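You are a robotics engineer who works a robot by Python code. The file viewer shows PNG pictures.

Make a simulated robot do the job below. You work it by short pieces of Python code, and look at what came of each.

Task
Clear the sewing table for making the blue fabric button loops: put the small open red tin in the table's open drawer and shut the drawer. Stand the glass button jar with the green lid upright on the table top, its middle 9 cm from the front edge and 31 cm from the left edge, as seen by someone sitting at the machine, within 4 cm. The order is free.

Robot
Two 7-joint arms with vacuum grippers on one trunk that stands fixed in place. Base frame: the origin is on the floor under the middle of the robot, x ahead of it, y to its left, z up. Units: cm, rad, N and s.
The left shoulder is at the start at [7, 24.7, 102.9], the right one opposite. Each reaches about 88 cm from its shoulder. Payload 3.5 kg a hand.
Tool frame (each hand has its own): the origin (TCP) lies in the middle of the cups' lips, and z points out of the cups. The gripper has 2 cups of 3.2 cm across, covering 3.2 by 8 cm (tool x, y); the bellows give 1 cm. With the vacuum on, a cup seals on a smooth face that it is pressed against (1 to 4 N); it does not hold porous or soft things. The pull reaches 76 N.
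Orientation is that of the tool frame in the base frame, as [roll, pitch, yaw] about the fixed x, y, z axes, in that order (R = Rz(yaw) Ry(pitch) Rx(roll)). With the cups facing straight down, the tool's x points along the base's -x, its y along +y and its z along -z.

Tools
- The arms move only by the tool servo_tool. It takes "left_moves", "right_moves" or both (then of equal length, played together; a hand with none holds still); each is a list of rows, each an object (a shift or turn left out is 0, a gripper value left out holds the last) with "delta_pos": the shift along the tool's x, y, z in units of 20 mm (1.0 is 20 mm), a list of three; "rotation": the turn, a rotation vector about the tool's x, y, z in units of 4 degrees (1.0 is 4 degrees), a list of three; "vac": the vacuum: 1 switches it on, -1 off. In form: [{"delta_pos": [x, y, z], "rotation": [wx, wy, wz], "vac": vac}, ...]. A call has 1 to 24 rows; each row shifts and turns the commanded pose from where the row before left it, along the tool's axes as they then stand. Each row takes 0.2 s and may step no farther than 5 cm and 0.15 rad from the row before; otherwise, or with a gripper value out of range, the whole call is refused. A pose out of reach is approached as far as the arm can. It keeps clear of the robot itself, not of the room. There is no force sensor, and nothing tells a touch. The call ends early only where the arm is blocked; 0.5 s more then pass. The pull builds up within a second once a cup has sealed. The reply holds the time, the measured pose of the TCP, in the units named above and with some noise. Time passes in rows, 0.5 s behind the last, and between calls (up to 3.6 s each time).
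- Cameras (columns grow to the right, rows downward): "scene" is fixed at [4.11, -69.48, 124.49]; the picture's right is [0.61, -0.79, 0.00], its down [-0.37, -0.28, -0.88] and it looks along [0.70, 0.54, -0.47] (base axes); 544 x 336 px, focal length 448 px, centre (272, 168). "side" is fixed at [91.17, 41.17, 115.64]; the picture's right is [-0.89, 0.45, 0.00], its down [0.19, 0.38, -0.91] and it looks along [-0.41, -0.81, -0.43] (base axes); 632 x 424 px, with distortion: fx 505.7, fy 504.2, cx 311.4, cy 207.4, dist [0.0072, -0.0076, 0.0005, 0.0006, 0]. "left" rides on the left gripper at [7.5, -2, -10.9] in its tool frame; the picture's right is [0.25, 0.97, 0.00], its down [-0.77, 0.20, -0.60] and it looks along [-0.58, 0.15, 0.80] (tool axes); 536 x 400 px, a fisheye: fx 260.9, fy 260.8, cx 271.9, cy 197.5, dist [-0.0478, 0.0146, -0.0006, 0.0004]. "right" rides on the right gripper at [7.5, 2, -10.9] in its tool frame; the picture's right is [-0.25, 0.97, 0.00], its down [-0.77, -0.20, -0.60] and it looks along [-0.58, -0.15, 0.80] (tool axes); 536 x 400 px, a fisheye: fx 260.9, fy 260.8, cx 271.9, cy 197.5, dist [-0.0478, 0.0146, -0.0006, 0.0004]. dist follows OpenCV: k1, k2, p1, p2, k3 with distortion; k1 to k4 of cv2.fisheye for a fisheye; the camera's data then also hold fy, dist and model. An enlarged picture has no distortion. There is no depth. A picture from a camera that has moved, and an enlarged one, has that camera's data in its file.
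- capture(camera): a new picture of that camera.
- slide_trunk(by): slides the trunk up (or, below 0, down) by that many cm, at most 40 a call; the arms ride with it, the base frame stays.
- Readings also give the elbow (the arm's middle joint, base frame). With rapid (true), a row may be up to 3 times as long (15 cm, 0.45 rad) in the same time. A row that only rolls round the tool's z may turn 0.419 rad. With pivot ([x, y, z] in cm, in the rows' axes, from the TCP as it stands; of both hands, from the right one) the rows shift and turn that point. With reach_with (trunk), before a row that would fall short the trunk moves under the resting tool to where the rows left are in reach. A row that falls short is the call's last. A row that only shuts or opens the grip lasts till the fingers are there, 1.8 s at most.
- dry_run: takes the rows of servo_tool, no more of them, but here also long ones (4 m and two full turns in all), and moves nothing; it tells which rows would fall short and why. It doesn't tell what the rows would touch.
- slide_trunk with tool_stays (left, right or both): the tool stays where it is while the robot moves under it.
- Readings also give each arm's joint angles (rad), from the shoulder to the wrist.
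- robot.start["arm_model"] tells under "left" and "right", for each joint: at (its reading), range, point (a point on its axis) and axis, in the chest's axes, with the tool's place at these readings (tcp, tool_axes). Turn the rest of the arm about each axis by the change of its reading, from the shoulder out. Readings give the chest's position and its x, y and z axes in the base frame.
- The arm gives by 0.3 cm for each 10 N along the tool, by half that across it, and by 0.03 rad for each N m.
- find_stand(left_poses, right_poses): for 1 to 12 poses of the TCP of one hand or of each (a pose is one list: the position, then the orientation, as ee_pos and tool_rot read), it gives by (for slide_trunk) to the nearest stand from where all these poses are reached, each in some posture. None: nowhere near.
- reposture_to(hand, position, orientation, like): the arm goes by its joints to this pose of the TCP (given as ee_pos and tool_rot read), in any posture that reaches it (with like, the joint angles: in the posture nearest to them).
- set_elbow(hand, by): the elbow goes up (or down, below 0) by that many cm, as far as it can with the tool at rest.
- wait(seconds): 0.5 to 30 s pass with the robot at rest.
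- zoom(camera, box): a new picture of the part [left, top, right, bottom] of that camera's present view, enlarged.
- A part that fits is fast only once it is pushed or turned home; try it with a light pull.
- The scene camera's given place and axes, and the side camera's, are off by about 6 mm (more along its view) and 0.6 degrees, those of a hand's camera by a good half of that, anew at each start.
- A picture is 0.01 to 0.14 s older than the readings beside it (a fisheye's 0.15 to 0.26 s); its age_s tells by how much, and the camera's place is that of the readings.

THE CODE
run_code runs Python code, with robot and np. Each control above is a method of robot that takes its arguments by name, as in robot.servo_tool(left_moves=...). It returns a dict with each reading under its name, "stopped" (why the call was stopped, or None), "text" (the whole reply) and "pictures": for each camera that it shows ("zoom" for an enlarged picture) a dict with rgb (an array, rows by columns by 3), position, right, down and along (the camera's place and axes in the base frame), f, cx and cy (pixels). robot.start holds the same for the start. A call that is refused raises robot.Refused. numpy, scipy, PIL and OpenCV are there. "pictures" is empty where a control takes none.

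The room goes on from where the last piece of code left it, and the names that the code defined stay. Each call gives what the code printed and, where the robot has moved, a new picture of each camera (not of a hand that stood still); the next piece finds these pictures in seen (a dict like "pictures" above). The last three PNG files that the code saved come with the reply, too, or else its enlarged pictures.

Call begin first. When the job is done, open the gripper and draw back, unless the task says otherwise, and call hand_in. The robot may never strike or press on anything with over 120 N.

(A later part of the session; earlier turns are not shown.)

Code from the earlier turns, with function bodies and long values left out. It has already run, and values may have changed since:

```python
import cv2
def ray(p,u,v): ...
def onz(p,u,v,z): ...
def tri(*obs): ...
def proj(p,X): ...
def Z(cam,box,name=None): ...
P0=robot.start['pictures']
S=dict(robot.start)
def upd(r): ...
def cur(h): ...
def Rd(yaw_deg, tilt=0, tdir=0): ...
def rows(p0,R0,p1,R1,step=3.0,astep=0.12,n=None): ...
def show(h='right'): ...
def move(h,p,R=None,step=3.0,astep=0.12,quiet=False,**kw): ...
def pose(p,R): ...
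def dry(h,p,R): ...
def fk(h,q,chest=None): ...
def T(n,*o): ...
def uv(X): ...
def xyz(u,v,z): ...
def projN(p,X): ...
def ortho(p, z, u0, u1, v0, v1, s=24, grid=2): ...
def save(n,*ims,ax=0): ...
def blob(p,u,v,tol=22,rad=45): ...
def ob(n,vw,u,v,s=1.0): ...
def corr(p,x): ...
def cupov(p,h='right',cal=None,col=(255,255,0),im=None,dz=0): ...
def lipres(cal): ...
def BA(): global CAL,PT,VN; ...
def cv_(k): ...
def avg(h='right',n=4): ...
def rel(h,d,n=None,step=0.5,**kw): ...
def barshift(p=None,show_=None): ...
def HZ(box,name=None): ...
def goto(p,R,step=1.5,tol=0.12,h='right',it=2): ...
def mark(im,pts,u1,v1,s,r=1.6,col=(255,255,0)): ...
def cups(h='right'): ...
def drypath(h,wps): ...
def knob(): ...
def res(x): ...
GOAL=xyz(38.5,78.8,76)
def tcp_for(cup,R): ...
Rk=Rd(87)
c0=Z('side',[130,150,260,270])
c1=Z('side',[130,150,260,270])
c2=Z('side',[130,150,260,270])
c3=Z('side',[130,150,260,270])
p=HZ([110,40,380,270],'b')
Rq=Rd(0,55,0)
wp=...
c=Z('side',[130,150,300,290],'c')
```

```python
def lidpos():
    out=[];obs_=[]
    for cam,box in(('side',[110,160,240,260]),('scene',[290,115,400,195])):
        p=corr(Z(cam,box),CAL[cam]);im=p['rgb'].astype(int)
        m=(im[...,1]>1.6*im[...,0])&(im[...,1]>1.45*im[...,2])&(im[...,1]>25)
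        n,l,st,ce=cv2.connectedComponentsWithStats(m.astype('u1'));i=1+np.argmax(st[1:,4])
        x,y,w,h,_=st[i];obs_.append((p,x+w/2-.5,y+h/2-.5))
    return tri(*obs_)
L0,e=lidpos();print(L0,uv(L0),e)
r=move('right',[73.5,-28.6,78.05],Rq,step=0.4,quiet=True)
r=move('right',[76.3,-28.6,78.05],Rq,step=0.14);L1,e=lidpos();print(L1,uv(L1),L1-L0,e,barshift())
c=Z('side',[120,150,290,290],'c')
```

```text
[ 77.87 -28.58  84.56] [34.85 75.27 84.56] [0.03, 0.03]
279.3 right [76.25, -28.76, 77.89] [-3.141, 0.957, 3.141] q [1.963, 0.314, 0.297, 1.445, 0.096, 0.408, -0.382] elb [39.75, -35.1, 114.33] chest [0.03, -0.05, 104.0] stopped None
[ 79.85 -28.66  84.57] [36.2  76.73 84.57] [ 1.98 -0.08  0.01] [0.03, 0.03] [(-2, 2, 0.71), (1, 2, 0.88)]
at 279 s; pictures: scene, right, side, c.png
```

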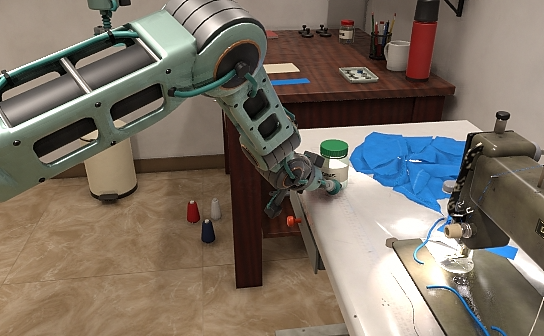

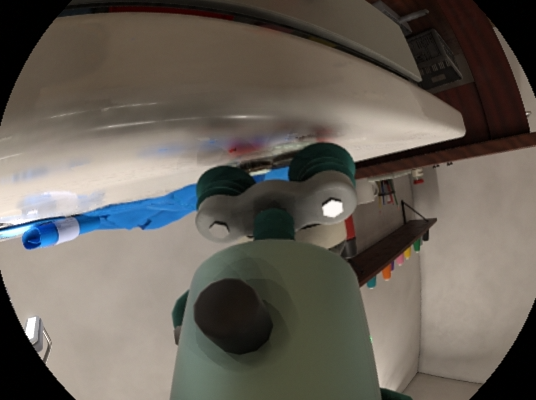

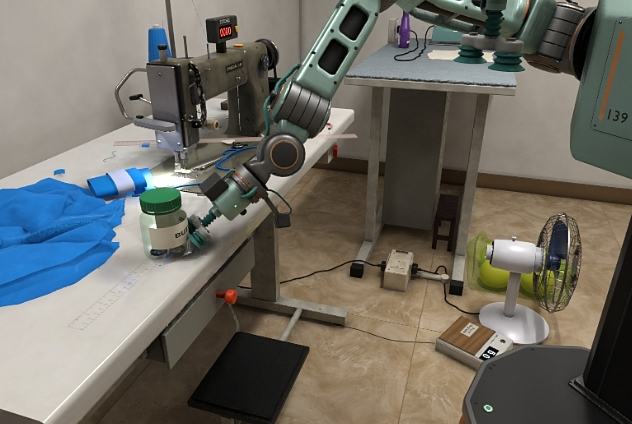

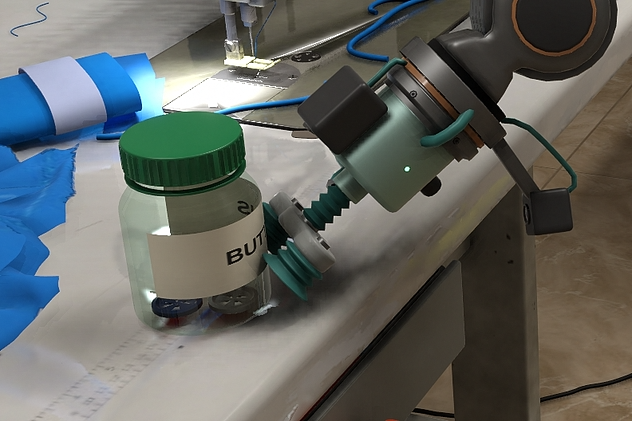

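```python
r=move('right',[79.3,-28.5,78.1],Rq,step=0.14);L2,e=lidpos();print(L2,uv(L2),e,barshift())
r=move('right',[74.5,-28.5,79],Rq,step=0.4)
r=move('right',[69,-28.5,86],Rq,step=1.5)
L2,e=lidpos();print(L2,uv(L2),e,'goal',uv(GOAL))
c=Z('side',[100,150,270,290],'c');a=Z('scene',[270,110,410,220],'a')
```

```text
284.1 right [79.32, -28.37, 78.12] [-3.141, 0.957, 3.141] q [1.911, 0.279, 0.312, 1.297, 0.103, 0.316, -0.372] elb [40.12, -33.8, 112.86] chest [0.02, -0.06, 104.0] stopped None
[ 82.94 -28.4   84.71] [38.57 78.73 84.71] [0.07, 0.07] [(-1, 5, 0.71), (2, 0, 0.88)]
287.1 right [74.69, -28.64, 78.97] [3.14, 0.957, -3.142] q [2.019, 0.326, 0.284, 1.539, 0.105, 0.447, -0.374] elb [38.73, -35.27, 116.03] chest [0.03, -0.06, 104.0] stopped None
289.0 right [68.91, -28.24, 86.06] [-3.131, 0.964, -3.133] q [2.269, 0.387, 0.276, 1.834, 0.195, 0.506, -0.353] elb [34.62, -37.28, 123.08] chest [0.02, -0.05, 103.96] stopped None
[ 82.87 -28.5   84.57] [38.44 78.75 84.57] [0.03, 0.03] goal [38.5 78.8 76. ]
at 289 s; pictures: scene, right, side, c.png, a.png
```

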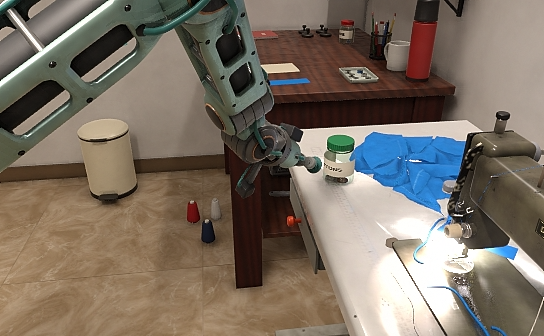

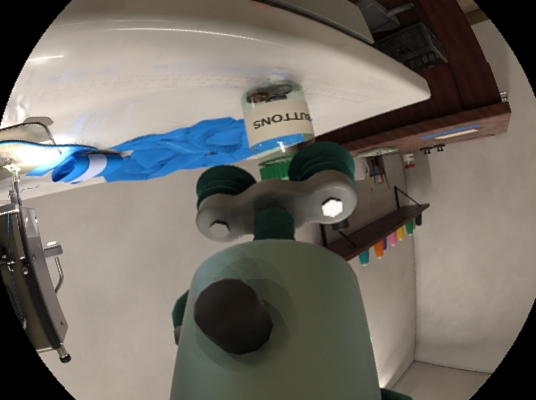

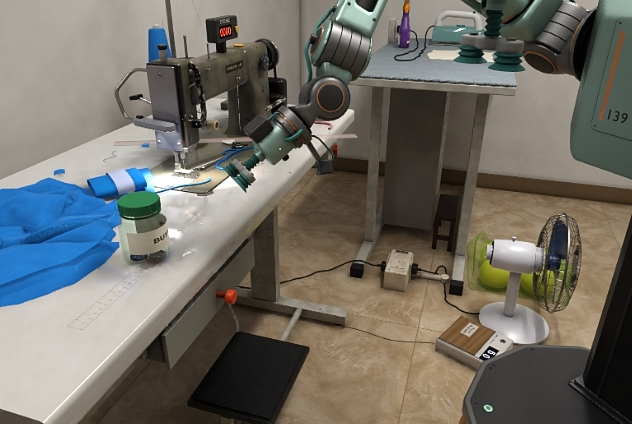

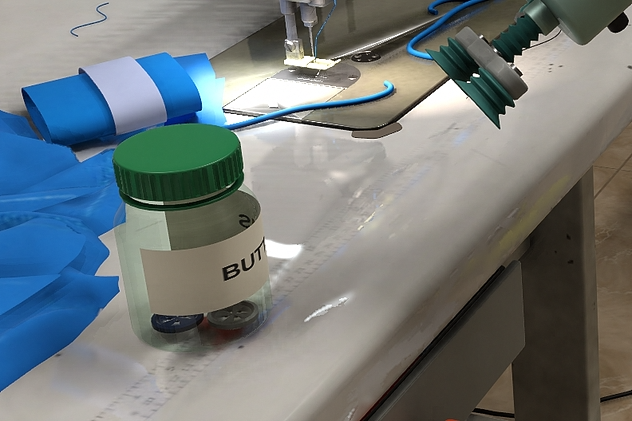

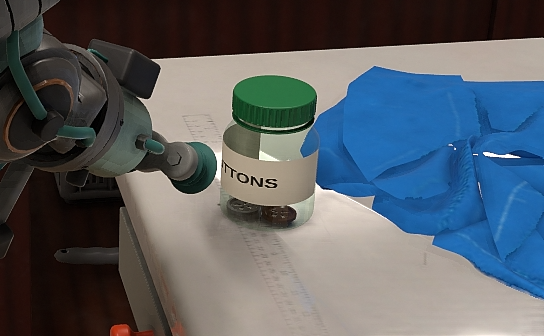

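```python
r=move('right',[70,-22,96],Rd(0,30,0),step=2,astep=0.09)
r=move('right',[77,-14,97],Rd(-20,25,-10),step=2,astep=0.09)
avg()
p=corr(robot.capture(camera='right')['pictures']['right'],CAL['right'])
im=ortho(p,75.6,30,74,64,90,s=20);im2=mark(ortho(p,85.6,30,74,64,90,s=20),[GOAL],74,90,20,r=2.85)
save('a',im,im2)
r=move('right',[55,-25,100],Rd(0),step=2.5,astep=0.1)
r=move('right',[40,-35,100],Rd(0),step=2.5,astep=0.1)
upd(robot.wait(seconds=2))
L2,e=lidpos();print('jar',uv(L2),'from left',69.5-uv(L2)[0],'from front',uv(L2)[1]-69.8,'knob',knob())
sd=robot.capture(camera='side')['pictures']['side'];sc=robot.capture(camera='scene')['pictures']['scene']
save('b',P0['side']['rgb'][:,:420],sd['rgb'][:,:420],ax=1);save('c',P0['scene']['rgb'],sc['rgb'])
```

```text
290.7 right [69.9, -22.16, 96.15] [3.139, 0.528, 3.141] q [2.414, 0.194, 0.393, 1.515, 0.461, -0.36, -0.227] elb [32.39, -30.58, 128.44] chest [0.03, -0.02, 103.95] stopped None
292.4 right [76.88, -14.15, 96.87] [3.056, 0.424, 2.773] q [2.145, -0.11, 0.396, 0.866, 0.639, -0.766, 0.031] elb [38.19, -19.52, 120.71] chest [-0.01, -0.09, 103.96] stopped None
296.9 right [55.02, -24.77, 99.93] [3.14, 0.002, 3.141] q [2.625, 0.232, 0.377, 1.665, 0.67, -0.935, -0.337] elb [26.59, -31.63, 132.8] chest [0.02, -0.05, 103.99] stopped None
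299.7 right [39.9, -35.43, 100.29] [3.141, 0.0, 3.141] q [2.962, 0.707, 0.417, 2.138, 1.117, -0.75, -0.55] elb [14.76, -46.82, 130.77] chest [-0.07, -0.08, 104.02] stopped None
jar [38.44 78.75 84.57] from left 31.059975418649607 from front 8.951790152893693 knob [33.92 66.83 68.64]
at 302 s; pictures: scene, right, side, a.png, b.png, c.png
```

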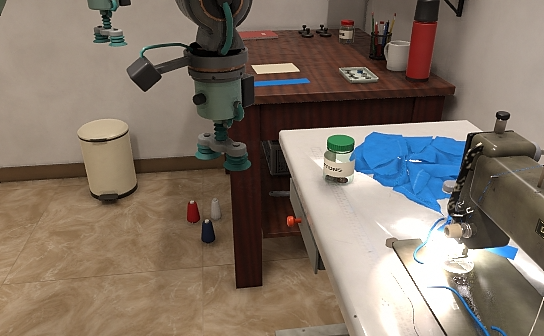

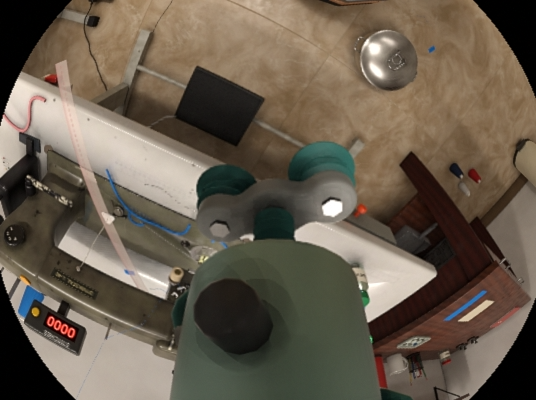

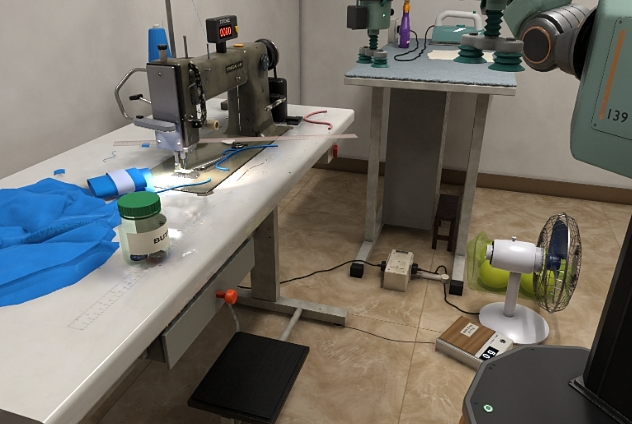

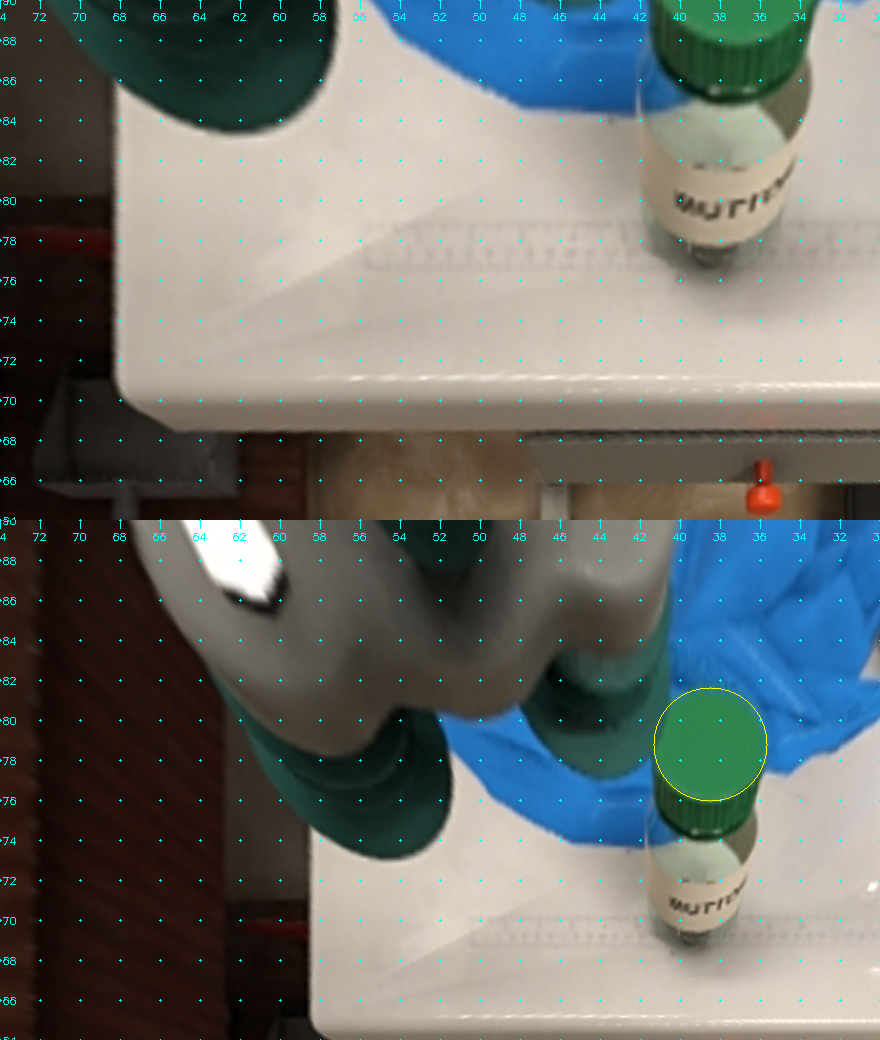

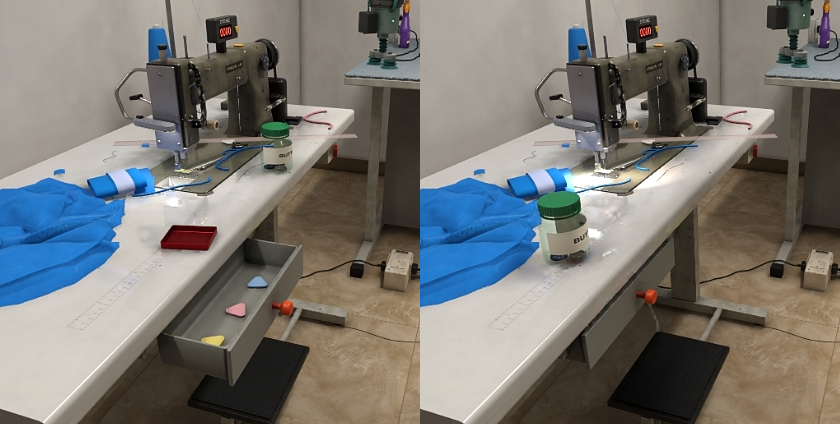

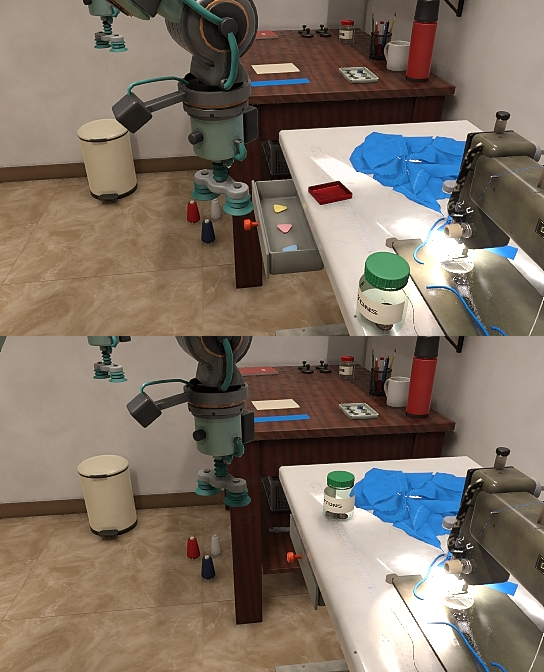

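Request:
hand_in()

```text
Handed in.
```

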